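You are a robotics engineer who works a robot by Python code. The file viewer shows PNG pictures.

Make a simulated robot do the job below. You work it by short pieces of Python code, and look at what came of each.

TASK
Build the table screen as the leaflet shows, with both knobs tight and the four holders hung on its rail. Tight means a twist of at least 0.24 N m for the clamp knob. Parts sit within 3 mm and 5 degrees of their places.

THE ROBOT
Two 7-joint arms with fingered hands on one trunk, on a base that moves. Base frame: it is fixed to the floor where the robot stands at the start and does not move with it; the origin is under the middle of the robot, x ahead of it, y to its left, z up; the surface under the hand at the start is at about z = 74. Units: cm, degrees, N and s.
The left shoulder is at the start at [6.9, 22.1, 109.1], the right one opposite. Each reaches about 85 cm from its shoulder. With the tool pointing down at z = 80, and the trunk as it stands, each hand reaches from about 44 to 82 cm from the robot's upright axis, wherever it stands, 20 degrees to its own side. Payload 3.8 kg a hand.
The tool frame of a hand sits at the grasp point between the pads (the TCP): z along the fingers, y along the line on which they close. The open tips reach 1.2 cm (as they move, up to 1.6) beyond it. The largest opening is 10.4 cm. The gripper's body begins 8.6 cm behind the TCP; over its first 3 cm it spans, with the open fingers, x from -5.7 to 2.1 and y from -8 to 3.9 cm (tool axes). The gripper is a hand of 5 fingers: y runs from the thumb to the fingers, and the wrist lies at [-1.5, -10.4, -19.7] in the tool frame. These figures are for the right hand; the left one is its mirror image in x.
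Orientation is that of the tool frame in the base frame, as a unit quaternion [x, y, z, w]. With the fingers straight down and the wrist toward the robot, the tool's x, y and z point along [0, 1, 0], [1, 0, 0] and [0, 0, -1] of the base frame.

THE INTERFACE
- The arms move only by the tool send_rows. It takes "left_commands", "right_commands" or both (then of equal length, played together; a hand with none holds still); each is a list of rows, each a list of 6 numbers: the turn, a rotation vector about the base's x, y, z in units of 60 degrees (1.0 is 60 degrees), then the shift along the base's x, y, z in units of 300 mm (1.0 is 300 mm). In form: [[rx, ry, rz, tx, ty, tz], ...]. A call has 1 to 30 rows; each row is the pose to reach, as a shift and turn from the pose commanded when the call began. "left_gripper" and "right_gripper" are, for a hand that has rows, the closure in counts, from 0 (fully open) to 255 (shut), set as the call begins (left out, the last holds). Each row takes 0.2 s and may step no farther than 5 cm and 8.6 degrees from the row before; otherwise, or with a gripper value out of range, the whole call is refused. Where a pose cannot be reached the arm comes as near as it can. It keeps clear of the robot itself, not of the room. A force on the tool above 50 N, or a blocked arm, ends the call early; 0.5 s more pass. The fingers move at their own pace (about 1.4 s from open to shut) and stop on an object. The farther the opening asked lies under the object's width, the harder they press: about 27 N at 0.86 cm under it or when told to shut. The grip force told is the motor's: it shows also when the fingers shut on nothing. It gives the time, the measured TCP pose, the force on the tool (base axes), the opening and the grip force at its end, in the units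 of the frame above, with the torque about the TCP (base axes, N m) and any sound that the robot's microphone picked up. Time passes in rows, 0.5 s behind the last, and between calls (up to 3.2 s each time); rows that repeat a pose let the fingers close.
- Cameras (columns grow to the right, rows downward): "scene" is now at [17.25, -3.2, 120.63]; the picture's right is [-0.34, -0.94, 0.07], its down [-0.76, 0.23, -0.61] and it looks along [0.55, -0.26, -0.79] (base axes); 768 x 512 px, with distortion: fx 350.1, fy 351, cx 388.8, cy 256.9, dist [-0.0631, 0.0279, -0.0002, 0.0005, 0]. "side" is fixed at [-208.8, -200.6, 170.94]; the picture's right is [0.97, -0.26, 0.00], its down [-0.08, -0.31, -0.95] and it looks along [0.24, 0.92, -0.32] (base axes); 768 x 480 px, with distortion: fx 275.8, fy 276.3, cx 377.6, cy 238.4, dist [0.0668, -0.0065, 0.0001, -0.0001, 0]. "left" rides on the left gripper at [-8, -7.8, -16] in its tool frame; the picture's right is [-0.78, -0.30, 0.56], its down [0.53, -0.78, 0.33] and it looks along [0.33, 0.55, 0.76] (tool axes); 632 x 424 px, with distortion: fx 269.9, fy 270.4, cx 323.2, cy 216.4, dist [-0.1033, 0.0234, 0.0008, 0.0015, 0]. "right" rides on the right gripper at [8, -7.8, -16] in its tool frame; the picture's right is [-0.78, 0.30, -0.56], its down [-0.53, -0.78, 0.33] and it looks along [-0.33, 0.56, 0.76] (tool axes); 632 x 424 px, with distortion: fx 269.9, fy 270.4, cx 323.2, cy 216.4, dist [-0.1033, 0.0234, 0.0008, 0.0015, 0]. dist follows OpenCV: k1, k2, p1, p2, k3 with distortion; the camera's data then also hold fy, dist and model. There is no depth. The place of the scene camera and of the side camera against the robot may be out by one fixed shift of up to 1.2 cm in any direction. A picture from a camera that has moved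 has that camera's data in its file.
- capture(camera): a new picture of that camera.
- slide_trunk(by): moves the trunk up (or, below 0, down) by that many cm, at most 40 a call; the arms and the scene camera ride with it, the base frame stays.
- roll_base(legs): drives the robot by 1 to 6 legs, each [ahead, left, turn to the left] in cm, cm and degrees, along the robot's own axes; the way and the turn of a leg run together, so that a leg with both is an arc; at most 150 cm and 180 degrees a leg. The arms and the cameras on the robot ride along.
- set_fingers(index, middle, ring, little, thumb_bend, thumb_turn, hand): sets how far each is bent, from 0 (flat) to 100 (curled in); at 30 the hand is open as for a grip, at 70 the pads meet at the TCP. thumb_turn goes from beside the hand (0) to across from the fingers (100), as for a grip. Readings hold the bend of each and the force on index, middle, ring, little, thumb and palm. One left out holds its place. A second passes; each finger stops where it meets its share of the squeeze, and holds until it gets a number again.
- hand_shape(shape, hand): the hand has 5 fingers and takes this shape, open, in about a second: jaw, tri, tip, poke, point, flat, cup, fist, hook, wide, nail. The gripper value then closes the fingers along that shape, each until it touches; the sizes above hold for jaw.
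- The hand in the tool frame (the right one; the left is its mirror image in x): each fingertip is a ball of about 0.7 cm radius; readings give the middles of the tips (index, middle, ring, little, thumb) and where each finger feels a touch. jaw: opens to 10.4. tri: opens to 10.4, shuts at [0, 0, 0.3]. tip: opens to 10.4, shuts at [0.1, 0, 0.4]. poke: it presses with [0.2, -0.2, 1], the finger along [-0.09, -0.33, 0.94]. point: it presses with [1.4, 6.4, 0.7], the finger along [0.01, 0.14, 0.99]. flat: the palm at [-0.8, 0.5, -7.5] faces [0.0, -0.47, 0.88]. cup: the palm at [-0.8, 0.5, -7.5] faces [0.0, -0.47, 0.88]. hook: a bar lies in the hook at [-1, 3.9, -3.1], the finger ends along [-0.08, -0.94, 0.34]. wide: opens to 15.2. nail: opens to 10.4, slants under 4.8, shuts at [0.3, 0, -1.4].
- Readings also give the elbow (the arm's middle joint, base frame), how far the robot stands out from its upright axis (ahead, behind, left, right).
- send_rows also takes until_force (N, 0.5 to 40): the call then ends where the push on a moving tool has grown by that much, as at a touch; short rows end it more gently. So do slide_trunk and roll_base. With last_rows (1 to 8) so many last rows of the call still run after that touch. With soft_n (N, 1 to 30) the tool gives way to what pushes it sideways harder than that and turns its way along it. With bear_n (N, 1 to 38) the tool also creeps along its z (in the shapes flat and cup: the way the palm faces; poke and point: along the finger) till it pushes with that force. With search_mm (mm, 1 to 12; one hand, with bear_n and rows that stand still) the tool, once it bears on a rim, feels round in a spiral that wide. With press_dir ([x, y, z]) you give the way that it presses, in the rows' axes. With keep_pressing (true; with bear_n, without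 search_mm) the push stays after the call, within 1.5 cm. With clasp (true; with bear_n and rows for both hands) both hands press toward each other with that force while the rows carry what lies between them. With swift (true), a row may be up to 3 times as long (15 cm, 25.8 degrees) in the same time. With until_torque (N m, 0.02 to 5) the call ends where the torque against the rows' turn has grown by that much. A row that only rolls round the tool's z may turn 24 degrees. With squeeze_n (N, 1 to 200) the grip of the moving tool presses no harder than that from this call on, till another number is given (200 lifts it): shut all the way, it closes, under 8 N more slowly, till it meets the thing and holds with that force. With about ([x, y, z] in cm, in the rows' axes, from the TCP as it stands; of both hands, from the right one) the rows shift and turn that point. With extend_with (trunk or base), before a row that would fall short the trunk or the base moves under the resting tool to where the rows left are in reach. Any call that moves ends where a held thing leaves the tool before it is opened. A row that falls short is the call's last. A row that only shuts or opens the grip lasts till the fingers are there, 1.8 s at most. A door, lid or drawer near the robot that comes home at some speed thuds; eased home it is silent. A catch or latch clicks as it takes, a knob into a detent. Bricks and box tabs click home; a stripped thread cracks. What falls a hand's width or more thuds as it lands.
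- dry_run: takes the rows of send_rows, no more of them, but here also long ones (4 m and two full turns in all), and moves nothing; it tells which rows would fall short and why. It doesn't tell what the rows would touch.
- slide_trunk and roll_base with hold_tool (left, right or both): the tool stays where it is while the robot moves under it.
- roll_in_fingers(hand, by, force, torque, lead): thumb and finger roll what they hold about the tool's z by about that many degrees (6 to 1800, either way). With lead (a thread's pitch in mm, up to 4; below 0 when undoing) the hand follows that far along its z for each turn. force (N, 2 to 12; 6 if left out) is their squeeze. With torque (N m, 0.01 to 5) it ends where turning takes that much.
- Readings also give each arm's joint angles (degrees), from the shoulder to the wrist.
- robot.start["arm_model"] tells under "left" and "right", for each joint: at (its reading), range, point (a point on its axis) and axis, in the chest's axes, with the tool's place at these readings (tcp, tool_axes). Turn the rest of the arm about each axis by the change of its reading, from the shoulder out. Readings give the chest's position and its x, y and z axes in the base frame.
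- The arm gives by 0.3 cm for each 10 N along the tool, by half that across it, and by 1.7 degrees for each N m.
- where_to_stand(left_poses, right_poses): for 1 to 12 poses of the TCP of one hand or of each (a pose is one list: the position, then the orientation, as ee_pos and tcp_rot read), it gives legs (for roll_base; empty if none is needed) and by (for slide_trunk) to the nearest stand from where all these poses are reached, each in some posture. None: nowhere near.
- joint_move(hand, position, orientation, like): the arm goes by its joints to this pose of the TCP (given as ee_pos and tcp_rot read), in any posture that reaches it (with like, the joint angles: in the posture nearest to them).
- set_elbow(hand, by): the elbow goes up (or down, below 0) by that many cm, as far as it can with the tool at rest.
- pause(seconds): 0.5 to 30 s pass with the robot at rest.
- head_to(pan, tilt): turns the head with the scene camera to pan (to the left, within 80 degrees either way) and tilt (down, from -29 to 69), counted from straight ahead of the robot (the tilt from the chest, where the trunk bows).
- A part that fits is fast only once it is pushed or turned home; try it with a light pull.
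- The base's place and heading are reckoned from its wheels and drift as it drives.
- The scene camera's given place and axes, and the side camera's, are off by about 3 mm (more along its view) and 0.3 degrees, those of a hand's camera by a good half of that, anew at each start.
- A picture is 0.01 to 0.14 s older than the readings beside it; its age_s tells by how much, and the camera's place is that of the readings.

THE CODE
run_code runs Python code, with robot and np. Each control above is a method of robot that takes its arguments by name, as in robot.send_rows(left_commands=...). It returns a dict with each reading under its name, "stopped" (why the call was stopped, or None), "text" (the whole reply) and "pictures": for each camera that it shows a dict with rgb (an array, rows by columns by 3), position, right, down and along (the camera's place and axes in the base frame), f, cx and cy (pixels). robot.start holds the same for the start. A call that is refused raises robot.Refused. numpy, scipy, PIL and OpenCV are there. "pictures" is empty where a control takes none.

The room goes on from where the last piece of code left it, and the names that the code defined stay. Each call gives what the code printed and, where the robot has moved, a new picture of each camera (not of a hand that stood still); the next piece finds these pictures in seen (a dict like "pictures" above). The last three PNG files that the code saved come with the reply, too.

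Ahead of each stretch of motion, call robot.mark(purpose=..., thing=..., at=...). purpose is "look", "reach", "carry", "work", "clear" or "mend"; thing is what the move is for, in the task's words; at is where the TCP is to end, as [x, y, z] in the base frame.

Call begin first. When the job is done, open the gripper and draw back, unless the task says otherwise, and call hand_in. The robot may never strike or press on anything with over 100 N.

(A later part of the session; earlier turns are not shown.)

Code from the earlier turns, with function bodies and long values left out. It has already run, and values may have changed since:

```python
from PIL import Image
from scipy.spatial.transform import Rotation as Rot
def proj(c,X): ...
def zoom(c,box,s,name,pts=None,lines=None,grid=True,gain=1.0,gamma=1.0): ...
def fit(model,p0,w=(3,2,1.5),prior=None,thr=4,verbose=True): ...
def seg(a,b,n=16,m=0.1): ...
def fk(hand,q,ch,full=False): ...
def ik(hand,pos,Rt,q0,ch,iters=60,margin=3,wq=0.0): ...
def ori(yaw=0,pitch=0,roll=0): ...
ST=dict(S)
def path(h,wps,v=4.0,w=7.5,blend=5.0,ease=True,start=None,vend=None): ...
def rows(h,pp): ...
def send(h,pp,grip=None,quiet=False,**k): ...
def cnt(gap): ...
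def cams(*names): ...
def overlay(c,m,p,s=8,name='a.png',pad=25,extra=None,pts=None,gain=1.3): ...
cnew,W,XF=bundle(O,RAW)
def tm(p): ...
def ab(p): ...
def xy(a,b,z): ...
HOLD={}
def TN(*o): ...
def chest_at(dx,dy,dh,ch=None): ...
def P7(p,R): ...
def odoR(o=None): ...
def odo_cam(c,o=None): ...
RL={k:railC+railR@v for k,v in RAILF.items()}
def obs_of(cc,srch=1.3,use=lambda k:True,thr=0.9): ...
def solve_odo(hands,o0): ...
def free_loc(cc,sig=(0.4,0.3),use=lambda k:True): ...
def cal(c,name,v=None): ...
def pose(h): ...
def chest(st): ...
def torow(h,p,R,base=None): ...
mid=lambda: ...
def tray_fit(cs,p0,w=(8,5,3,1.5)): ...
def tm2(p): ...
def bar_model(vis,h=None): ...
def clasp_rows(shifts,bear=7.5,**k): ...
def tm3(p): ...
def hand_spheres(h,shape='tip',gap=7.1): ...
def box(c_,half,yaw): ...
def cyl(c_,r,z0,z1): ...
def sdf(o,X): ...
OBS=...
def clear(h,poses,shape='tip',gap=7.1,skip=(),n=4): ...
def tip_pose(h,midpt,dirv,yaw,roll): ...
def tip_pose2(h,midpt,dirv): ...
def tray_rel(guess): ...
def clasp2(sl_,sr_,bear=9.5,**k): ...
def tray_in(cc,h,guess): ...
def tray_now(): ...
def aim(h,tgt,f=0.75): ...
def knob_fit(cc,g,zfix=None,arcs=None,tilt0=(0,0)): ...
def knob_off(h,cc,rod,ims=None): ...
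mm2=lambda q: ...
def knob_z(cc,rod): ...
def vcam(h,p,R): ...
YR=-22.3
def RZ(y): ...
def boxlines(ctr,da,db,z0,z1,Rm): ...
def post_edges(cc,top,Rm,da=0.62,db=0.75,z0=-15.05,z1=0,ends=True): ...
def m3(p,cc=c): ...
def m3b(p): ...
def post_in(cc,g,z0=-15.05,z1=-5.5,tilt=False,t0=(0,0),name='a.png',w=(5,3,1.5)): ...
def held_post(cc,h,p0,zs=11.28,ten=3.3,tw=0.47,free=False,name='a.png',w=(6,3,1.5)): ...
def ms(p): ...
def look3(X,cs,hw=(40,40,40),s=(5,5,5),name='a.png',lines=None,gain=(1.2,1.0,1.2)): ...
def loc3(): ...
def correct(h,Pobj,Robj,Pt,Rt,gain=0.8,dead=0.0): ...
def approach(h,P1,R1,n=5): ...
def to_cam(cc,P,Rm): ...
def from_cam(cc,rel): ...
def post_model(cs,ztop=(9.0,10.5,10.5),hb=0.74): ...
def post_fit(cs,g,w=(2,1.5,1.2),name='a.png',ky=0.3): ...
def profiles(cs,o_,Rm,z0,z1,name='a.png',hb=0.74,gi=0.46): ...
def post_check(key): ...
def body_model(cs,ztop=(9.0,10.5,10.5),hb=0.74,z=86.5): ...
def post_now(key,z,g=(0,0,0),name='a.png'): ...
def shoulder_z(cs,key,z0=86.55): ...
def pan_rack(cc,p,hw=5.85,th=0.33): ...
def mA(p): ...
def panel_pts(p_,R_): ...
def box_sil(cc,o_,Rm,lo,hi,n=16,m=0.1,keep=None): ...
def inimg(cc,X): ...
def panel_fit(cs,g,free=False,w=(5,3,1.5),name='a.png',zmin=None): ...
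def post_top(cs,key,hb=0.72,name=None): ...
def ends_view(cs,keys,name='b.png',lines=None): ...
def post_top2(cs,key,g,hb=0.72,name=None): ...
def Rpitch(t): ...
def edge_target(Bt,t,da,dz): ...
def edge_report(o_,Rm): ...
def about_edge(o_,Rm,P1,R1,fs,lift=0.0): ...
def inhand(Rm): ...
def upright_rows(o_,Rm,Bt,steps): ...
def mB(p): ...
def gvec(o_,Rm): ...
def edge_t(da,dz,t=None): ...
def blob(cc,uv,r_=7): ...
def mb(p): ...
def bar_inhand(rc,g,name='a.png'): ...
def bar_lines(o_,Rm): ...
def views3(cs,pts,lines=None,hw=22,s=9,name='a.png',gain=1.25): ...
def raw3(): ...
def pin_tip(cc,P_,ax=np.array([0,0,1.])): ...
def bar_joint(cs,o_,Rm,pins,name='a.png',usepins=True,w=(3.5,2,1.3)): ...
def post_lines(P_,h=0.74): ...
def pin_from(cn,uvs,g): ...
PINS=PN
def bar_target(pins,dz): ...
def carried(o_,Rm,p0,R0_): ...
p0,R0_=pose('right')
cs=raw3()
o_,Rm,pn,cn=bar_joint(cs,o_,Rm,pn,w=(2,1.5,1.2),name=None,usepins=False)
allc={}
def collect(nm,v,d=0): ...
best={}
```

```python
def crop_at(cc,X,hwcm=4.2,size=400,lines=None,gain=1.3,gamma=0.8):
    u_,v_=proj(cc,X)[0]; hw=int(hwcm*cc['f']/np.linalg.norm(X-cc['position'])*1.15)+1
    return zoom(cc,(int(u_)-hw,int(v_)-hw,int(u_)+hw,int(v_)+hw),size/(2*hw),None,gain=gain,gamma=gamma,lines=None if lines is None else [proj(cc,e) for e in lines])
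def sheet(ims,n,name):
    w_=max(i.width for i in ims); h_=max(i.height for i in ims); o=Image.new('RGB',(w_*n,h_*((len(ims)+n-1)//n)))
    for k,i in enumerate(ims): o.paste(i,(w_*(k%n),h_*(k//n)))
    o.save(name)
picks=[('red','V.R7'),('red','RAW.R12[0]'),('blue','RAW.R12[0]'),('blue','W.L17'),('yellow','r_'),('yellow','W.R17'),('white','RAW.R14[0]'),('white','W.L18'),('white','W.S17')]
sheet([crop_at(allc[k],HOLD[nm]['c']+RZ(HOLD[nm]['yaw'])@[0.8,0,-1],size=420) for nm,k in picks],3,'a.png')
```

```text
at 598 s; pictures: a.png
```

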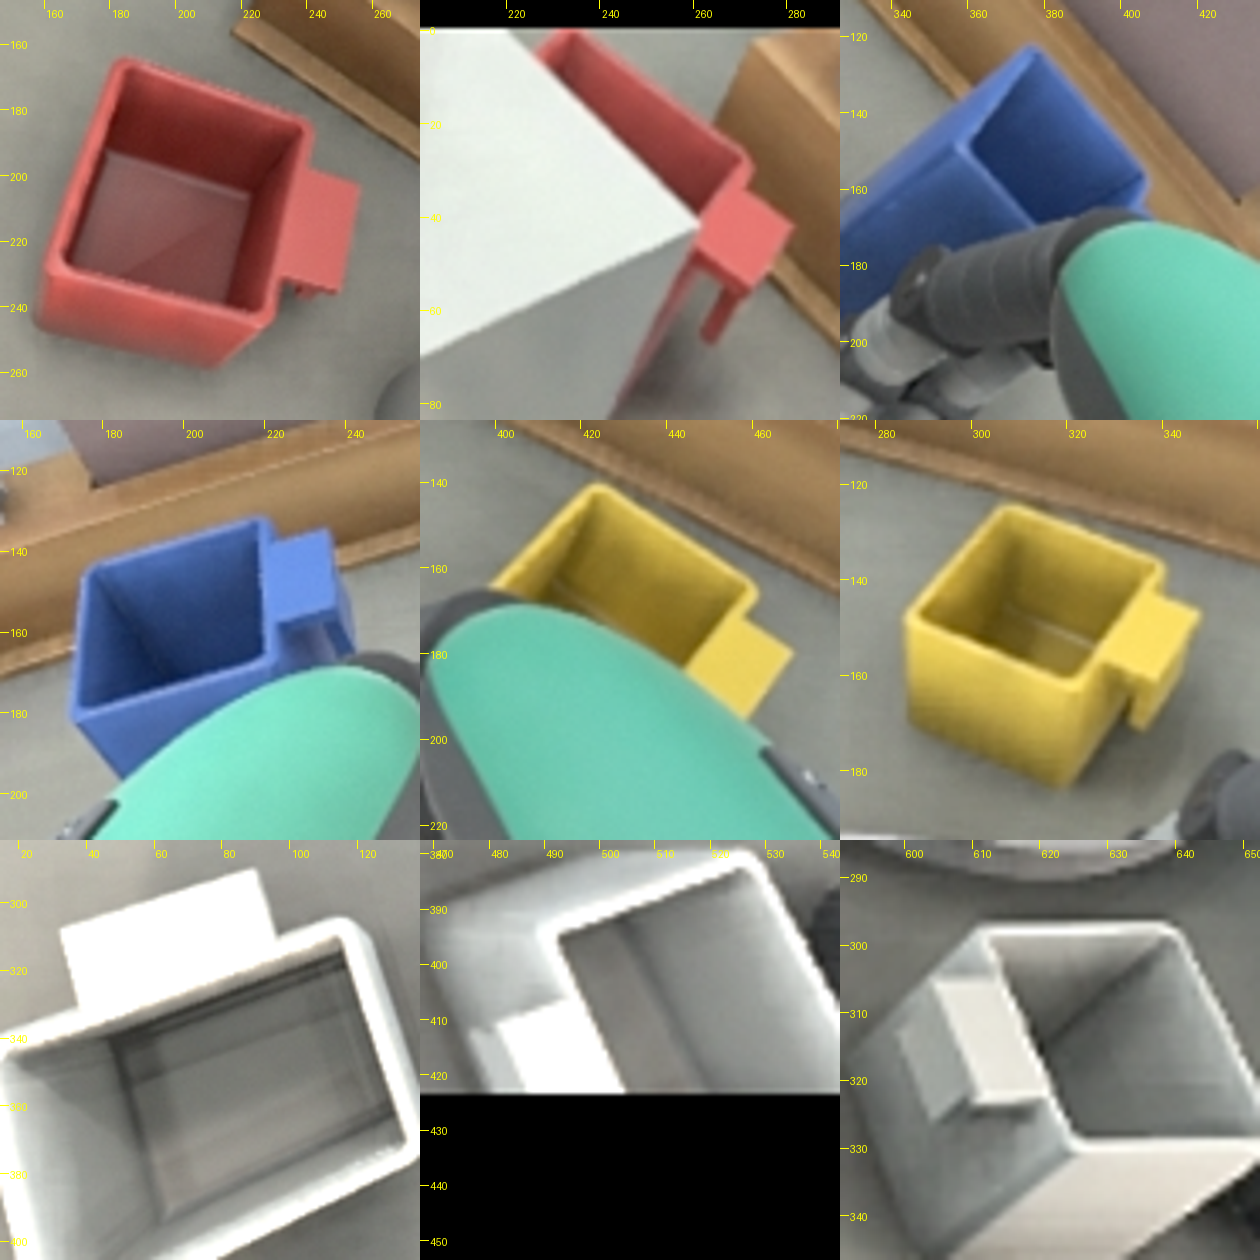

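```python
HD=dict(lx=2.15,wy=2.4,t=0.25,Lh=3.42,wb=1.3,tb=0.3,x0=3.05,x1=3.35,wt=0.92,zt=2.2)
def holder_lines(o_,Rm,h,D=None):
    D=D or HD; T=lambda Q:o_+np.array(Q,float)@Rm.T; lx,wy,t,Lh,wb,tb,x0,x1,wt,zt=[D[k] for k in('lx','wy','t','Lh','wb','tb','x0','x1','wt','zt')]
    rect=lambda xa,xb,w_,z:T([[xa,w_,z],[xb,w_,z],[xb,-w_,z],[xa,-w_,z],[xa,w_,z]])
    L=[rect(-lx,lx,wy,0),rect(-lx+t,lx-t,wy-t,0),rect(lx,Lh,wb,0),rect(x0,x1,wt,-zt),rect(-lx,lx,wy,-h)]
    L+=[T([[x,y,-tb],[x,y,-zt]]) for x in(x0,x1) for y in(wt,-wt)]
    return L
def holder_fit(cc,o_,Rm,h,D=None,w=(4,2.5,1.5),use='OIB',tilt=False,verbose=True,mask=None):
    D=D or HD
    def fr(x): return o_+x[:3],Rm@Rot.from_rotvec(np.radians([x[4],x[5],x[3]])).as_matrix()
    def mm(x):
        o2,R2=fr(x); T=lambda Q:o2+np.array(Q,float)@R2.T; lx,wy,t,Lh,wb=[D[k] for k in('lx','wy','t','Lh','wb')]; v=Rm.T@(cc['position']-o_); L=[]
        sx,sy=np.sign(v[0]),np.sign(v[1])
        L+=[(cc,T(seg([-lx,-sy*wy,0],[lx,-sy*wy,0],10,0.15))),(cc,T(seg([-lx+t,sy*(wy-t),0],[lx-t,sy*(wy-t),0],10,0.15)))]
        if sx>0: L+=[(cc,T(seg([-lx,-wy,0],[-lx,wy,0],10,0.15))),(cc,T(seg([lx-t,-wy,0],[lx-t,wy,0],10,0.15)))]
        else: L+=[(cc,T(seg([-lx+t,-wy,0],[-lx+t,wy,0],10,0.15))),(cc,T(seg([-lx,-wy,0],[-lx,wy,0],10,0.15)))]
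        L+=[(cc,T(seg([Lh,-wb,0],[Lh,wb,0],8,0.1))),(cc,T(seg([lx,-sy*wb,0],[Lh,-sy*wb,0],6,0.2)))]
        return L
    x=fit(mm,np.zeros(6),w=w,thr=3,prior=lambda x:np.r_[x[2]*3,x[4:]*(0.2 if tilt else 5)],verbose=verbose); return fr(x)
ims=[]
for nm,k in [('red','V.R7'),('red','RAW.R12[0]'),('blue','W.L17'),('yellow','W.R17'),('white','W.S17'),('yellow','r_')]:
    cc=allc[k]; c_=HOLD[nm]['c']; h=c_[2]-73.95
    o2,R2=holder_fit(cc,c_,RZ(HOLD[nm]['yaw']),h)
    ims.append(crop_at(cc,o2+R2@[1.6,0,-1],hwcm=3.2,size=520,lines=holder_lines(o2,R2,h)[:4]+holder_lines(o2,R2,h)[5:]))
sheet(ims,3,'a.png')
```

```text
fit [-0.22 -0.08  0.16  0.55 -0.03 -0.03] n 57 med 0.36
fit [ 0.03 -0.07 -0.02  2.42  0.   -0.03] n 39 med 0.26
fit [-0.6  -0.24  0.2   0.61  0.22 -0.03] n 54 med 0.21
fit [-0.44 -0.16  0.34  0.58  0.05 -0.01] n 57 med 0.14
fit [-0.17  0.53  0.54 -0.65 -0.03 -0.01] n 57 med 0.14
fit [-0.32 -0.04  0.09  0.33  0.01  0.01] n 45 med 0.11
at 598 s; pictures: a.png
```

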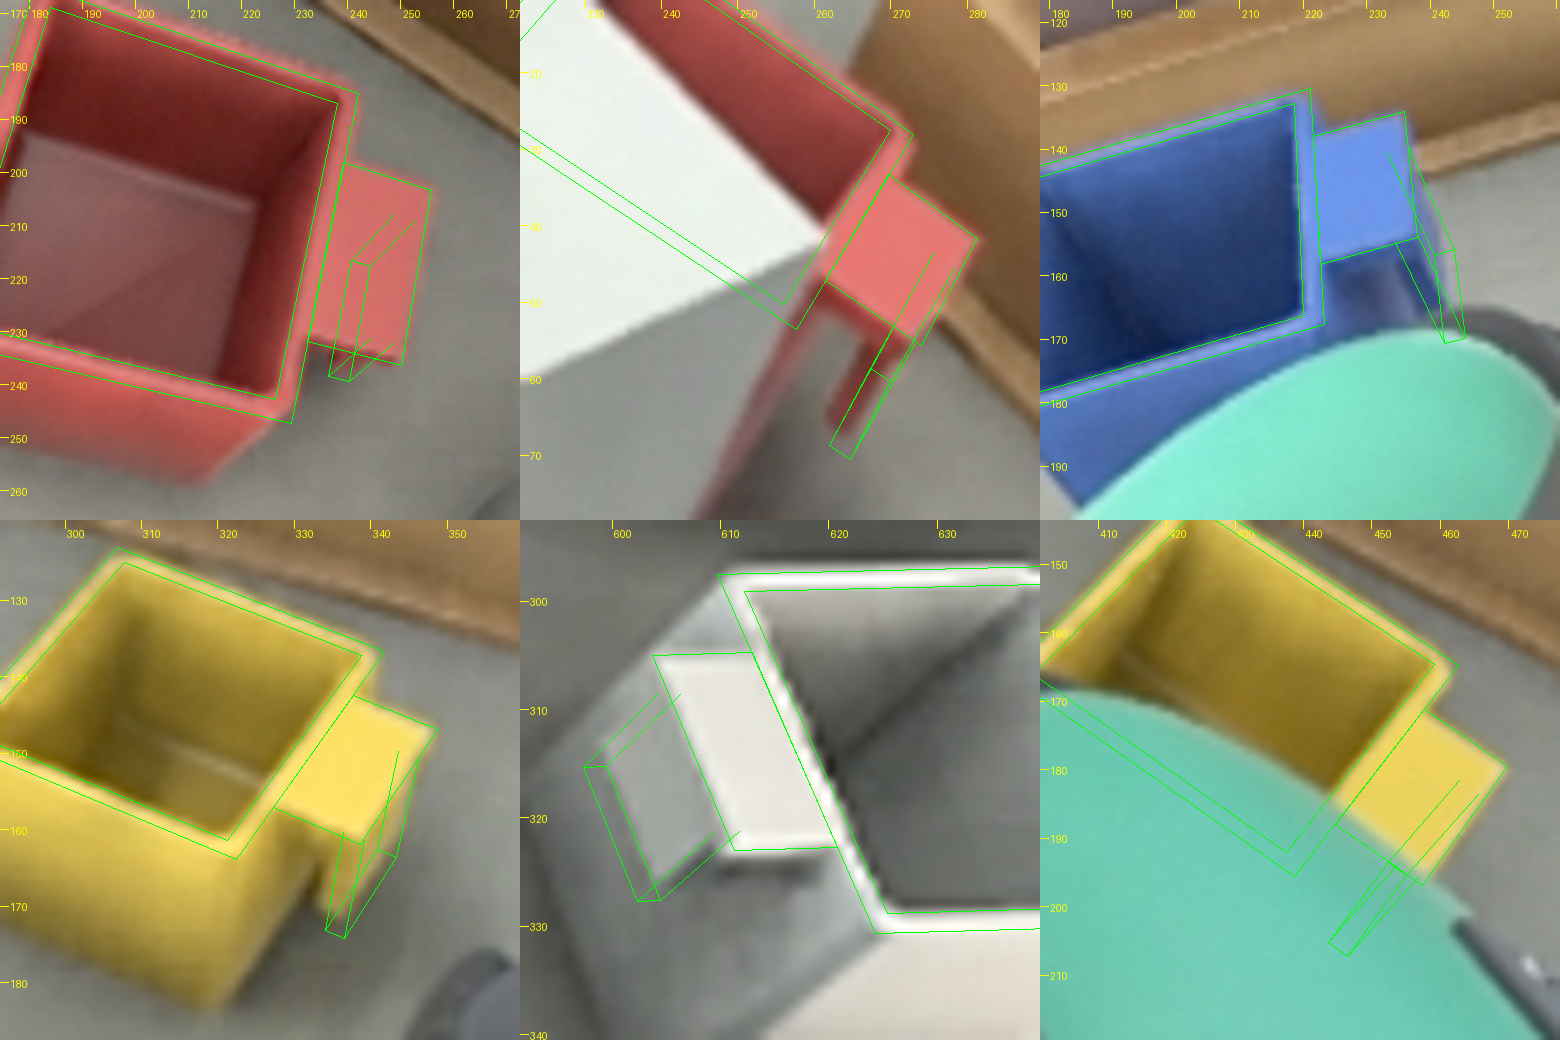

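```python
PP={}
for nm,k in [('red','V.R7'),('red','RAW.R12[0]'),('blue','W.L17'),('yellow','W.R17'),('white','W.S17'),('yellow','r_')]:
    c_=HOLD[nm]['c']; PP[k]=holder_fit(allc[k],c_,RZ(HOLD[nm]['yaw']),c_[2]-73.95,verbose=False)
def mt(x):
    x0,x1,wt,zt=x; L=[]
    def E(k,A,B,n=8): o2,R2=PP[k]; return (allc[k],o2+seg(A,B,n,0.12)@R2.T)
    L+=[E('RAW.R12[0]',[x0,-wt,-0.7],[x0,-wt,-zt]),E('RAW.R12[0]',[x0,-wt,-zt],[x1,-wt,-zt],4),E('RAW.R12[0]',[x1,-wt,-zt],[x1,wt,-zt])]
    L+=[E('W.R17',[x0,-wt,-0.8],[x0,-wt,-zt]),E('W.R17',[x1,-wt,-zt],[x1,wt,-zt]),E('W.R17',[x0,-wt,-zt],[x1,-wt,-zt],4)]
    L+=[E('W.S17',[x1,-wt,-zt],[x1,wt,-zt]),E('W.S17',[x1,-wt,-0.6],[x1,-wt,-zt]),E('W.S17',[x1,wt,-0.6],[x1,wt,-zt])]
    L+=[E('V.R7',[x0,-wt,-zt],[x1,-wt,-zt],4),E('V.R7',[x1,-wt,-1.3],[x1,-wt,-zt],4),E('W.L17',[x1,wt,-1.0],[x1,wt,-zt],5),E('W.L17',[x0,-wt,-0.8],[x0,-wt,-zt],5)]
    return L
x=fit(mt,[2.9,3.22,0.93,1.9],w=(1.5,1.2,1.0),thr=2)
HD.update(x0=x[0],x1=x[1],wt=x[2],zt=x[3])
ims=[]
for nm,k in [('red','V.R7'),('red','RAW.R12[0]'),('blue','W.L17'),('yellow','W.R17'),('white','W.S17'),('yellow','r_')]:
    o2,R2=PP[k]; Ls=holder_lines(o2,R2,4); ims.append(crop_at(allc[k],o2+R2@[2.6,0,-1],hwcm=2.2,size=480,lines=Ls[2:4]+Ls[5:]))
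sheet(ims,3,'a.png')
```

```text
fit [2.87 3.25 0.89 1.89] n 73 med 0.23
at 598 s; pictures: a.png
```

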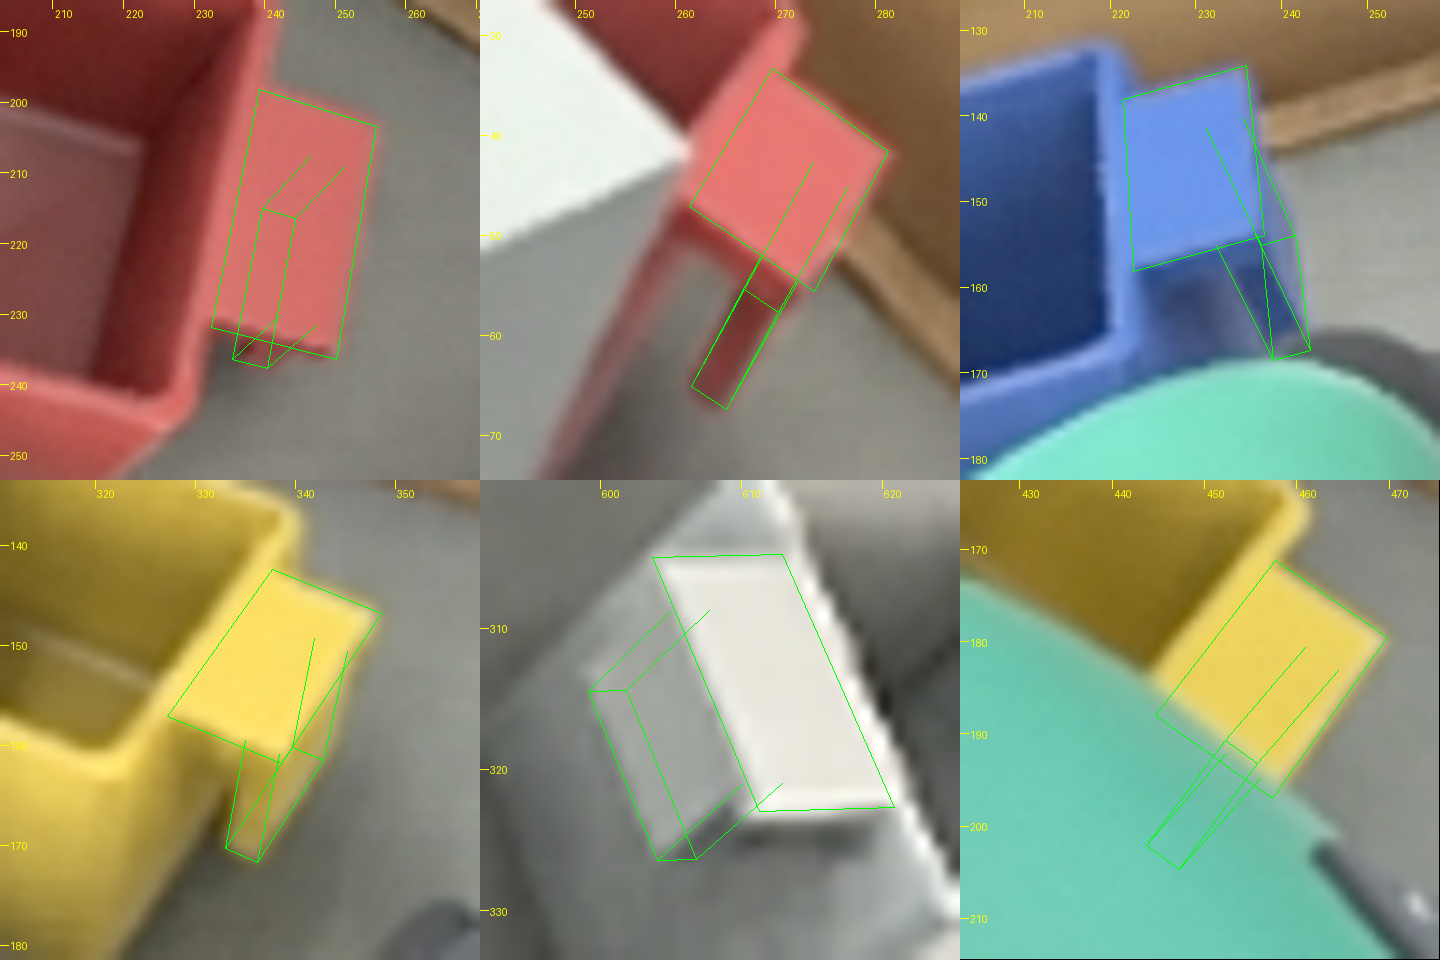

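```python
HD.update(x0=2.86,x1=3.26,wt=0.97,zt=1.9)
OBS['topbar']=box(xy(54.05,15.0,102.0),[0.95,13.6,0.62],YR)
for k in('P1','P2','P3'): o=OBS[k]; OBS[k]=('box',np.r_[o[1][:2],94.0],np.array([.78,.78,7.5]),o[3])
# rail front edge and slots in the right-hand picture
c0=cn[0]; SL=[RL['sl%d'%i] for i in(1,2,3,4)]; Cm=np.mean(SL,0)
def rail_model(cc,x,slots=(0,1,2,3),y0=-11,y1=11,fixed=None):
    o2=Cm+np.r_[x[0],x[1],0]; R2=RZ(YR+x[2]); T=lambda Q:o2+np.array(Q,float)@R2.T; ha,hb,fr,sp=fixed if fixed is not None else x[3:7]; L=[]
    for i in slots:
        y=(1.5-i)*sp
        L+=[(cc,T(seg([s_*ha,y-hb,0],[s_*ha,y+hb,0],8,0.12))) for s_ in(1,-1)]+[(cc,T(seg([-ha,y+s_*hb,0],[ha,y+s_*hb,0],3,0.3))) for s_ in(1,-1)]
    L.append((cc,T(seg([-fr,y0,0],[-fr,y1,0],40,0)))); return L
for cc in cn:
    x=fit(lambda x:rail_model(cc,x),[0,0,0,0.23,1.03,0.85,6.52],w=(2,1.5,1.0),thr=2)
overlay(c0,lambda x:rail_model(c0,x),fit(lambda x:rail_model(c0,x),[0,0,0,0.23,1.03,0.85,6.52],w=(2,1.5,1.0),thr=2),s=7,name='a.png')
def hold_hand(Ph,Rh,pit,rol,xg,dz=0.55):
    Rr=ori(90,pit,rol); half=2.95/np.cos(np.radians(pit)); th=Rr@[0,-half,0.3]
    return Ph+Rh@(np.array([xg,-2.95,-dz])-th),Rh@Rr
HUNG={nm:(RL['sl%d'%i]+RZ(YR)@[-3.06,0,0.3],RZ(YR)) for i,nm in zip((1,2,3,4),('blue','yellow','white','red'))}
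print(ori(90,0,10)[:,2])
for pit in(-10,-14):
  for rol in(5,10,15,20):
    for xg in(-0.6,0.0):
        Ph,Rh=HOLD['red']['c'],RZ(HOLD['red']['yaw'])
        print(pit,rol,xg,'pick',clear('right',[hold_hand(Ph,Rh,pit,rol,xg)],'tri',6.5,skip=('red','red_hook'),n=2),'place',[clear('right',[hold_hand(*HUNG[nm],pit,rol,xg)],'tri',4.8,skip=('rail',),n=1) for nm in('red','white')])
```

```text
fit [ 0.01 -0.07  0.04  0.22  1.03  0.89  6.5 ] n 126 med 0.02
fit [-0.11  0.26  0.17  0.27  1.08  0.26  6.45] n 106 med 0.06
fit [-0.07  0.02 -0.06  0.26  1.    0.88  6.49] n 108 med 0.08
fit [ 0.01 -0.07  0.04  0.22  1.03  0.89  6.5 ] n 126 med 0.02
[-0.17  0.   -0.98]
-10 5 -0.6 pick [('rack', (1.5, 15)), ('P3', (2.3, 70))] place [[('P3', (-1.2, 65))], [('P2', (-1.4, 61))]]
-10 5 0.0 pick [('rack', (1.4, 15)), ('P3', (2.5, 70))] place [[('P3', (-1.8, 65))], [('P2', (-2.0, 61))]]
-10 10 -0.6 pick [('rack', (1.4, 15)), ('tray', (2.7, 66))] place [[('topbar', (-2.1, 67))], [('topbar', (-2.2, 67))]]
-10 10 0.0 pick [('rack', (1.3, 15)), ('tray', (2.9, 66))] place [[('topbar', (-2.6, 67))], [('topbar', (-2.8, 67))]]
-10 15 -0.6 pick [('rack', (1.3, 15)), ('tray', (2.7, 66))] place [[('P3', (-2.9, 66))], [('topbar', (-3.0, 67))]]
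-10 15 0.0 pick [('rack', (1.2, 15)), ('tray', (2.9, 66))] place [[('P3', (-3.2, 66))], [('panB', (-3.2, 66))]]
-10 20 -0.6 pick [('rack', (1.2, 15)), ('tray', (2.8, 66))] place [[('P3', (-3.2, 66))], [('panB', (-3.1, 66))]]
-10 20 0.0 pick [('rack', (1.1, 15)), ('tray', (3.0, 66))] place [[('P3', (-2.9, 66))], [('panB', (-2.5, 66))]]
-14 5 -0.6 pick [('rack', (1.2, 15)), ('tray', (3.5, 66))] place [[('panB', (-1.1, 61))], [('P2', (-1.4, 62))]]
-14 5 0.0 pick [('rack', (1.0, 15)), ('tray', (3.6, 66))] place [[('panB', (-1.7, 61))], [('P2', (-2.0, 62))]]
-14 10 -0.6 pick [('rack', (1.1, 15)), ('tray', (3.5, 66))] place [[('topbar', (-2.2, 67))], [('P2', (-2.2, 62))]]
-14 10 0.0 pick [('rack', (0.9, 15)), ('tray', (3.6, 66))] place [[('topbar', (-2.8, 67))], [('topbar', (-2.8, 67))]]
-14 15 -0.6 pick [('rack', (1.0, 15)), ('tray', (3.5, 66))] place [[('P3', (-3.1, 67))], [('topbar', (-3.0, 67))]]
-14 15 0.0 pick [('rack', (0.9, 15)), ('tray', (3.7, 66))] place [[('P3', (-3.3, 66))], [('panB', (-3.2, 66))]]
-14 20 -0.6 pick [('rack', (0.9, 13)), ('tray', (3.6, 66))] place [[('P3', (-3.5, 66))], [('panB', (-3.1, 66))]]
-14 20 0.0 pick [('rack', (0.8, 15)), ('tray', (3.8, 66))] place [[('P3', (-2.9, 66))], [('panB', (-2.5, 66))]]
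at 598 s; pictures: a.png
```

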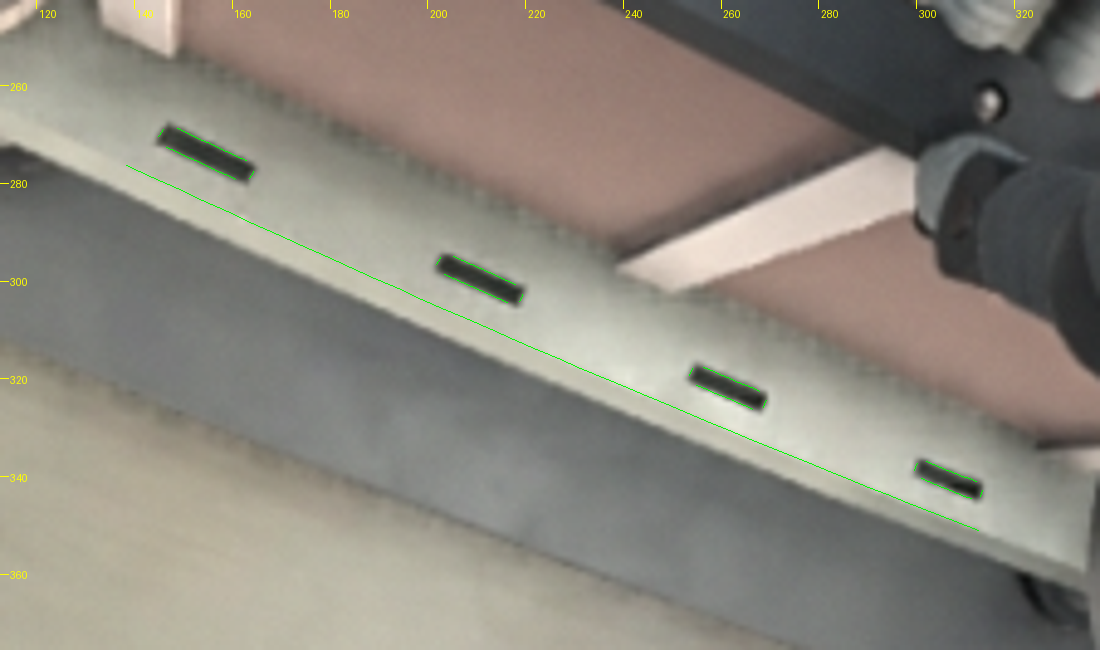

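```python
for pit in(-8,-12,-16):
  for rol in(-6,-10,-15):
    for xg in(-0.7,-0.2):
        Ph,Rh=HOLD['red']['c'],RZ(HOLD['red']['yaw'])
        print(pit,rol,xg,'pick',clear('right',[hold_hand(Ph,Rh,pit,rol,xg)],'tri',6.5,skip=('red','red_hook'),n=2),'place',[clear('right',[hold_hand(*HUNG[nm],pit,rol,xg)],'tri',4.8,skip=('rail',),n=2) for nm in('red',)],[clear('right',[hold_hand(*HUNG[nm],pit,rol,xg)],'tri',4.8,skip=('rail',),n=1) for nm in('white','blue')])
print(hand_spheres('right','tri',4.8)[[13,15,36,37,39,40,41,61,65,66,67,70]])
```

```text
-8 -6 -0.7 pick [('panB', (0.8, 70)), ('rack', (1.7, 16))] place [[('panB', (0.5, 33)), ('P3', (1.4, 64))]] [[('P2', (0.3, 33))], [('P1', (0.4, 61))]]
-8 -6 -0.2 pick [('panB', (1.0, 70)), ('rack', (1.6, 16))] place [[('panB', (0.0, 33)), ('P3', (0.9, 64))]] [[('P2', (-0.2, 33))], [('P1', (-0.1, 61))]]
-8 -10 -0.7 pick [('panB', (0.4, 70)), ('P3', (1.0, 69))] place [[('panB', (1.0, 33)), ('tray', (1.7, 43))]] [[('P2', (0.7, 33))], [('P1', (0.9, 33))]]
-8 -10 -0.2 pick [('panB', (0.6, 70)), ('P3', (1.4, 69))] place [[('panB', (0.5, 33)), ('tray', (1.5, 43))]] [[('P2', (0.2, 33))], [('P1', (0.5, 33))]]
-8 -15 -0.7 pick [('P3', (-0.3, 69)), ('panB', (-0.1, 70))] place [[('panB', (1.5, 33)), ('tray', (1.8, 43))]] [[('P2', (1.3, 33))], [('P1', (1.4, 33))]]
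-8 -15 -0.2 pick [('panB', (0.0, 70)), ('P3', (0.1, 69))] place [[('panB', (1.0, 33)), ('tray', (1.6, 43))]] [[('P2', (0.8, 33))], [('P1', (1.0, 33))]]
-12 -6 -0.7 pick [('rack', (1.5, 15)), ('panB', (2.0, 70))] place [[('panB', (0.5, 33)), ('P3', (1.5, 65))]] [[('P2', (0.4, 33))], [('ringL', (0.5, 33))]]
-12 -6 -0.2 pick [('rack', (1.4, 15)), ('panB', (2.2, 70))] place [[('panB', (0.0, 33)), ('P3', (1.0, 65))]] [[('P2', (-0.0, 61))], [('P1', (0.1, 61))]]
-12 -10 -0.7 pick [('panB', (1.5, 70)), ('rack', (1.6, 15))] place [[('panB', (1.0, 33)), ('tray', (1.9, 41))]] [[('P2', (0.8, 33))], [('ringL', (0.8, 33))]]
-12 -10 -0.2 pick [('rack', (1.5, 15)), ('panB', (1.7, 70))] place [[('panB', (0.5, 33)), ('tray', (1.6, 41))]] [[('P2', (0.4, 33))], [('ringL', (0.5, 23))]]
-12 -15 -0.7 pick [('P3', (0.9, 69)), ('panB', (0.9, 70))] place [[('panB', (1.5, 33)), ('tray', (1.9, 40))]] [[('P2', (1.4, 33))], [('ringL', (1.2, 33))]]
-12 -15 -0.2 pick [('panB', (1.1, 70)), ('P3', (1.2, 69))] place [[('panB', (1.0, 33)), ('tray', (1.7, 40))]] [[('P2', (0.9, 33))], [('ringL', (0.9, 23))]]
-16 -6 -0.7 pick [('rack', (1.2, 15)), ('panB', (3.2, 70))] place [[('panB', (0.5, 33)), ('topbar', (1.6, 65))]] [[('panA', (0.5, 33))], [('ringL', (-0.0, 33))]]
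-16 -6 -0.2 pick [('rack', (1.1, 15)), ('panB', (3.4, 70))] place [[('panB', (0.0, 33)), ('topbar', (1.2, 65))]] [[('panA', (0.0, 33))], [('ringL', (-0.0, 33))]]
-16 -10 -0.7 pick [('rack', (1.3, 15)), ('panB', (2.7, 70))] place [[('panB', (1.0, 33)), ('tray', (2.0, 40))]] [[('P2', (1.0, 33))], [('ringL', (0.2, 33))]]
-16 -10 -0.2 pick [('rack', (1.1, 15)), ('panB', (2.8, 70))] place [[('panB', (0.5, 33)), ('tray', (1.7, 40))]] [[('panA', (0.5, 33))], [('ringL', (0.2, 33))]]
-16 -15 -0.7 pick [('rack', (1.4, 15)), ('panB', (2.0, 70))] place [[('panB', (1.5, 33)), ('tray', (2.0, 40))]] [[('panA', (1.5, 33))], [('ringL', (0.6, 33))]]
-16 -15 -0.2 pick [('rack', (1.2, 15)), ('panB', (2.2, 70))] place [[('panB', (1.0, 33)), ('tray', (1.7, 40))]] [[('panA', (1.0, 33))], [('ringL', (0.5, 33))]]
[[ -0.9    4.    -3.9    0.95]
 [ -0.9    3.82  -2.6    0.85]
 [ -3.9    0.9   -4.8    0.85]
 [ -3.9    0.9   -4.8    0.72]
 [ -3.9   -0.5   -6.7    0.72]
 [  0.    -3.1    0.25   0.85]
 [  0.    -3.45  -0.82   0.85]
 [ -4.     2.    -9.     1.8 ]
 [ -3.4   -4.6  -13.2    1.8 ]
 [ -1.5   -5.8  -13.6    3.  ]
 [ -1.5   -7.05 -15.25   3.  ]
 [  8.6   -8.5  -17.     2.9 ]]
at 598 s; pictures: none, as the robot has not moved
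```

```python
def arm_clear(h,pp,skip=(),n=3,q=None,rad=4.8):
    q=np.array(ST[h+'_joint angles'] if q is None else q,float); ch=chest(ST); best={}; worst=0
    for p_,R_ in pp:
        q,ep,er,pts=ik(h,p_,R_,q,ch); worst=max(worst,ep+er/2)
        X=np.vstack([np.linspace(pts[3],pts[5],8)])
        for k,o in OBS.items():
            if k in skip: continue
            d=sdf(o,X).min()-rad
            if d<best.get(k,99): best[k]=round(float(d),1)
    print('q',q.round(0),'elbow',pts[3].round(0),'ikerr',round(worst,2),'forearm',sorted(best.items(),key=lambda x:x[1])[:n]); return q
Ph,Rh=HOLD['red']['c'],RZ(HOLD['red']['yaw'])
G,RG=hold_hand(Ph,Rh,-13,-13,-0.5,0.65); H0=G+[0,0,4.6]
p,R=pose('right')
wps=[(p+[0,0,4.5],R),(xy(63,4,105),ori(-12,-7,-6)),(H0+xy(1.0,-0.7,9),RG),(H0,RG)]
pp=path('right',wps,v=4,blend=4)
print(len(pp),robot.dry_run(right_commands=rows('right',pp+[(G,RG)]))['text'].split('\n')[0])
print(clear('right',pp[3:],'tri',6.6,n=5)); q_=arm_clear('right',pp+[(G,RG)])
# carry to slot 4
T4,R4=hold_hand(*HUNG['red'],-13,-13,-0.5,0.65)
pp2=path('right',[(G+xy(0.3,-1,7),RG),(xy(65,-7,96),None),(xy(54,-7,97),Rot.from_euler('z',25,degrees=True).as_matrix()@RG),(xy(45,-1,94),Rot.from_euler('z',62,degrees=True).as_matrix()@RG),(T4+xy(-1,0,3),R4)],start=(G,RG))
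print(len(pp2),clear('right',pp2,'tri',4.8,skip=('red','red_hook'),n=5)); arm_clear('right',pp2+[(T4,R4)],q=q_)
```

```text
13 every row is in reach
[('topbar', (1.3, 70)), ('panB', (1.5, 70)), ('red', (1.8, 9)), ('P3', (1.9, 69)), ('tray', (2.5, 43))]
q [ 75.  25. -94.  51.  57. -55.  36.] elbow [ 27. -34. 111.] ikerr 0.02 forearm [('topbar', 0.5), ('P3', 0.8), ('panB', 2.1)]
18 [('topbar', (0.2, 32)), ('P3', (0.6, 32)), ('panB', (1.4, 70)), ('rail', (2.3, 19)), ('tray', (2.6, 40))]
q [ 81.  47. -96. 106.  69. -52. -13.] elbow [ 22. -43. 115.] ikerr 0.03 forearm [('topbar', 0.7), ('P3', 1.1), ('panB', 2.4)]
at 598 s; pictures: scene, side
```

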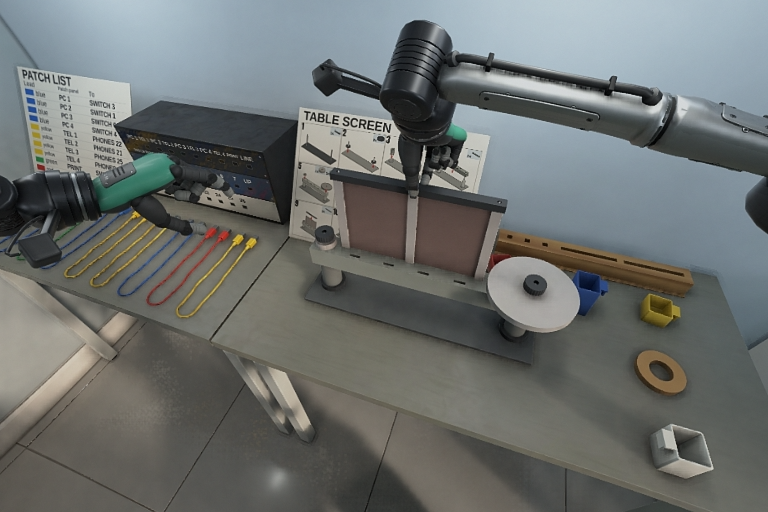

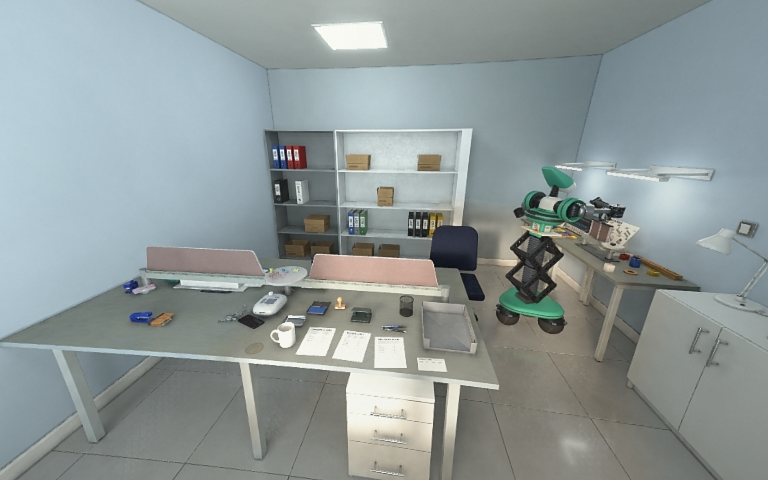

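```python
sc=cn[2]; q=np.array(ST['right_joint angles'],float); ch=chest(ST)
p_,R_,pts,axs=fk('right',q,ch,True); print(p_,pose('right')[0]); print(np.round([ab(x) for x in pts],1)); print(np.round([ab(x) for x in axs],2))
def cyl_lines(P_,ax,r_,t0,t1):
    u=np.cross(ax,[0.3,0.2,1]); u/=np.linalg.norm(u); v=np.cross(ax,u); th=np.linspace(0,2*np.pi,25)[:,None]
    return [P_+ax*t+r_*(np.cos(th)*u+np.sin(th)*v) for t in(t0,t1)]
fa=(pts[5]-pts[4])/np.linalg.norm(pts[5]-pts[4])
Ls=cyl_lines(pts[5],axs[5],2.4,-4,4)+cyl_lines(pts[5],fa,2.6,-5,-18)+[np.array([pts[3],pts[4],pts[5],pts[6],p_])]
p,R=pose('right'); th=np.linspace(0,2*np.pi,25)[:,None]
Xc=p+R@[8.6,-8.5,-17.0]; v=Xc-sc['position']; Ls+=cyl_lines(Xc,v/np.linalg.norm(v),2.9,0,0)
zoom(sc,(280,0,768,230),3,'a.png',lines=[proj(sc,e) for e in Ls],gain=1.4)
qg=ik('right',G,RG,q_,ch)[0]; p_,R_,pg,ag=fk('right',qg,ch,True); print('at grip',np.round([ab(x) for x in pg[3:]],1),ab(ag[5]))
```

```text
[ 55.24  -7.13 102.82] [ 55.16  -7.06 102.78]
[[  8.  -13.2 120.4]
 [ 10.2 -19.8 120.4]
 [ 19.  -20.7 120.4]
 [ 39.6 -19.9 120.6]
 [ 42.7  -9.4 121.1]
 [ 43.   12.8 122.3]
 [ 46.3  12.9 118. ]]
[[ 0.33 -0.94  0.  ]
 [-0.   -0.   -1.  ]
 [ 0.99 -0.1  -0.  ]
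 [-0.   -0.05  1.  ]
 [ 0.01  1.    0.05]
 [ 0.79 -0.04  0.61]
 [ 0.61  0.01 -0.79]]
at grip [[ 37.9 -20.6 110.8]
 [ 46.7 -15.5 106.7]
 [ 60.9  -0.3  98.6]
 [ 63.3  -0.5  93.7]] [ 0.77 -0.5   0.41]
at 598 s; pictures: a.png
```

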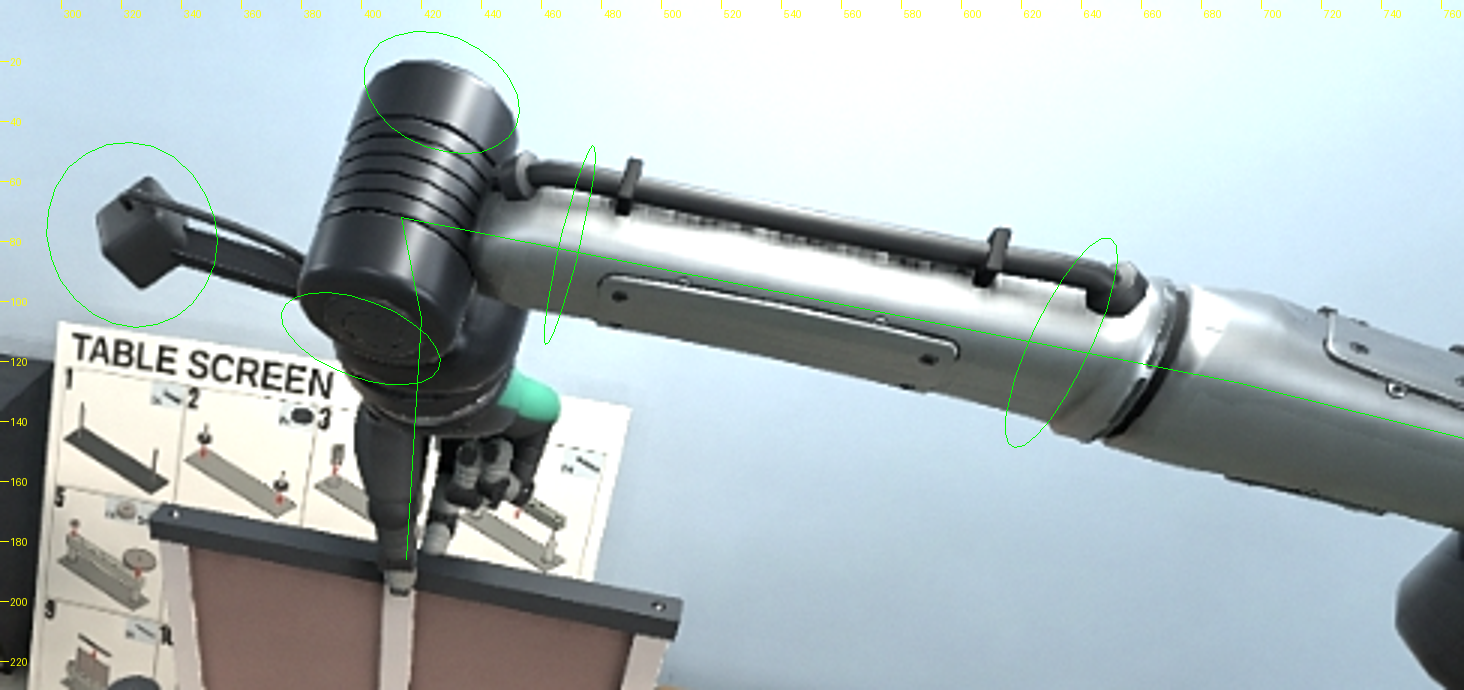

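```python
robot.mark(purpose='clear',thing='top bar',at=[float(x) for x in p+[0,0,4.5]])
r=send('right',[(p,R),(p,R),(p+[0,0,0.4],R),(p+[0,0,1.4],R),(p+[0,0,3.0],R)],grip=cnt(6.6))
assert r['stopped'] is None
robot.mark(purpose='reach',thing='red holder',at=[float(x) for x in H0])
wps=[(p+xy(2,-1,4.8),R),(xy(64,3,105),ori(-12,-7,-6)),(H0+xy(1.3,-1.0,9),RG),(H0,RG)]
pp=path('right',wps,v=3.6,blend=4); print(clear('right',pp,'tri',6.6,n=4))
r=send('right',pp)
```

```text
t 601.2 stopped: None
  right [ 55.36  -7.08 105.94] z [ 0.03  0.03 -1.  ] y [ 0.91 -0.41  0.01] F [-0.7, 0.2, -0.4] M [-0.01, 0.0, 0.01] gap 6.51 grip 0.1 ff [0.0, 0.1, 0.1, 0.0, 0.0, 0.0]
   q [96.9, 24.8, -84.3, 94.7, 54.7, -93.7, 88.0] tips [[0.88, 4.0, 0.4], [-0.85, 4.07, 0.39], [-2.48, -0.69, -5.45], [-3.58, -0.8, -6.19], [-0.02, -4.06, 0.31]]
   right joints allow a turn about the tool's z of : [90.0, -160.0]
[('topbar', (1.3, 70)), ('panB', (1.5, 70)), ('red', (1.8, 9)), ('P3', (1.9, 69))]
t 604.6 stopped: None
  right [ 61.44 -27.49  81.71] z [-0.24 -0.2  -0.95] y [ 0.97 -0.09 -0.23] F [0.1, -0.2, -0.6] M [0.01, 0.03, 0.01] gap 6.51 grip 0.2 ff [0.1, 0.0, 0.0, 0.1, 0.1, 0.1]
   q [78.0, 30.1, -91.7, 59.7, 57.3, -60.9, 36.8] tips [[0.78, 3.93, 0.38], [-0.85, 4.07, 0.39], [-2.48, -0.69, -5.45], [-3.58, -0.8, -6.19], [-0.02, -4.06, 0.31]]
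   right joints allow a turn about the tool's z of : [60.0, -50.0]
at 605 s; pictures: scene, right, side
```

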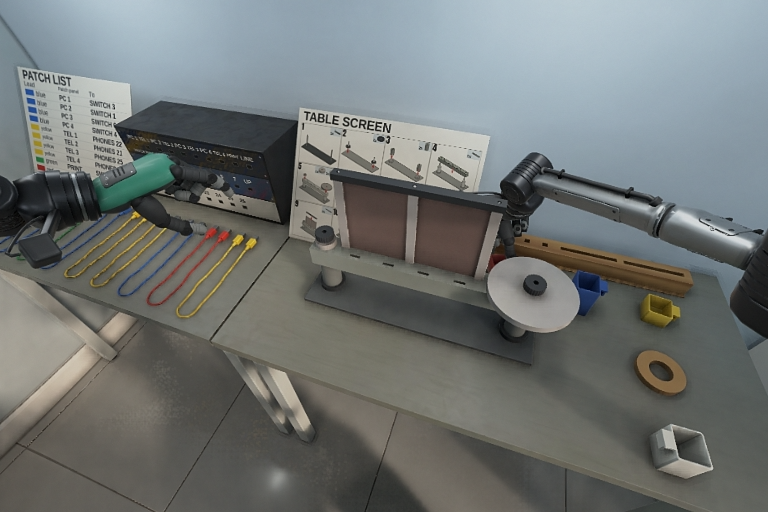

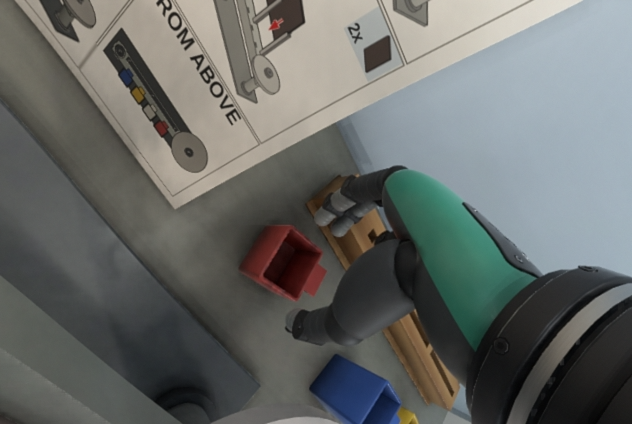

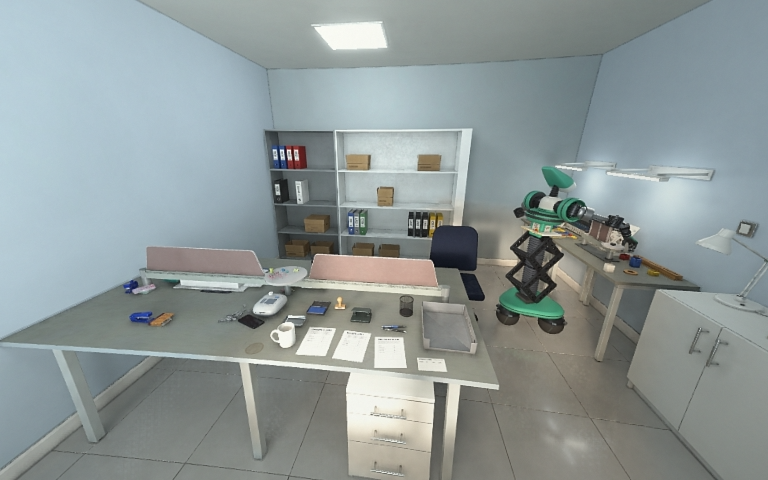

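```python
rc=cams('right')[0]
def holder_items(cc,o2,R2,h,v,D=None,skip=()):
    D=D or HD; T=lambda Q:o2+np.array(Q,float)@R2.T; lx,wy,t,Lh,wb=[D[k] for k in('lx','wy','t','Lh','wb')]; sx,sy=np.sign(v[0]),np.sign(v[1]); E={}
    E['far side']=seg([-lx,-sy*wy,0],[lx,-sy*wy,0],10,0.15); E['near side in']=seg([-lx+t,sy*(wy-t),0],[lx-t,sy*(wy-t),0],10,0.15)
    E['near x in']=seg([sx*(lx-t),-wy+t,0],[sx*(lx-t),wy-t,0],10,0.15); E['far x in']=seg([-sx*(lx-t),-wy+t,0],[-sx*(lx-t),wy-t,0],10,0.15)
    E['hook end']=seg([Lh,-wb,0],[Lh,wb,0],8,0.1); E['hook far']=seg([lx,-sy*wb,0],[Lh,-sy*wb,0],6,0.2); E['hook near']=seg([lx,sy*wb,0],[Lh,sy*wb,0],5,0.3)
    if abs(v[0])>lx+1: E['bottom x']=seg([sx*lx,-wy,-h],[sx*lx,wy,-h],10,0.15)
    if abs(v[1])>wy+1: E['bottom y']=seg([-lx,sy*wy,-h],[lx,sy*wy,-h],10,0.15)
    E['vert 1']=seg([sx*(lx-.06),-sy*(wy-.06),0],[sx*(lx-.06),-sy*(wy-.06),-h],8,0.15); E['vert 2']=seg([-sx*(lx-.06),sy*(wy-.06),0],[-sx*(lx-.06),sy*(wy-.06),-h],8,0.15)
    return [(cc,T(X)) for k,X in E.items() if k not in skip]
def holder_fit2(cl,o_,Rm,h,w=(4,2.5,1.5,1.2),tilt=False,skips=None,name='a.png',zw=1.0,extra=None):
    skips=skips or [()]*len(cl); vs=[Rm.T@(cc['position']-o_) for cc in cl]
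    def fr(x): return o_+x[:3],Rm@Rot.from_rotvec(np.radians(x[3:6])).as_matrix()
    def mm(x):
        o2,R2=fr(x); return sum([holder_items(cc,o2,R2,h,v,skip=sk) for cc,v,sk in zip(cl,vs,skips)],[])
    x=fit(mm,np.zeros(6),w=w,thr=2.5,prior=lambda x:np.r_[x[2]*zw,x[3:5]*(0.05 if tilt else 10)]); o2,R2=fr(x)
    if name: sheet([crop_at(cc,o2+R2@[0.3,0,-h/2+0.5],hwcm=3.3+h*0.25,size=600,lines=[it[1] for it in mm(x) if it[0] is cc]+(extra(o2,R2) if extra else [])) for cc in cl],len(cl),name)
    print('centre',o2,ab(o2),'yaw',round(np.degrees(np.arctan2(R2[1,0],R2[0,0])),2),'up (own x,y)',(RZ(np.degrees(np.arctan2(R2[1,0],R2[0,0]))).T@R2[:,2])[:2]*57.3)
    return o2,R2
Ph,Rh=holder_fit2([rc],HOLD['red']['c'],RZ(HOLD['red']['yaw']),4.25)
```

```text
fit [-0.31  0.22  0.3  -0.02  0.01 -0.17] n 91 med 0.21
centre [ 61.09 -27.63  78.53] [67.02 -1.83 78.53] yaw -95.3 up (own x,y) [0.01 0.02]
at 605 s; pictures: a.png
```

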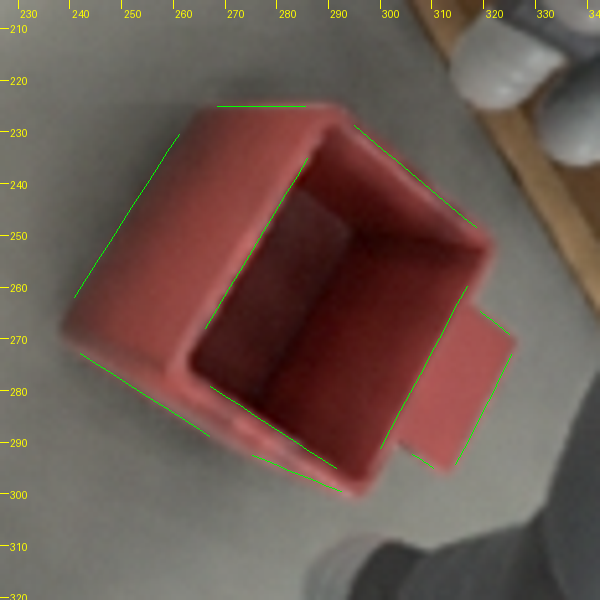

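```python
v=Rh.T@(rc['position']-Ph)
def mm(x):
    D=dict(HD); D.update(lx=x[4],wy=x[5],Lh=x[6],t=x[7],wb=x[8]); return holder_items(rc,np.array([x[0],x[1],74.0+x[3]]),RZ(x[2]),x[3],v,D=D)
x=fit(mm,[61.15,-27.7,-95.3,4.35,2.17,2.42,3.45,0.25,1.3],w=(2.5,1.5,1.2),thr=2.5)
sheet([crop_at(rc,Ph+[0,0,-1.5],hwcm=4,size=700,lines=[it[1] for it in mm(x)])],1,'a.png')
```

```text
fit [ 61.15 -27.83 -95.07   4.21   2.23   2.48   3.45   0.3    1.31] n 91 med 0.14
at 605 s; pictures: a.png
```

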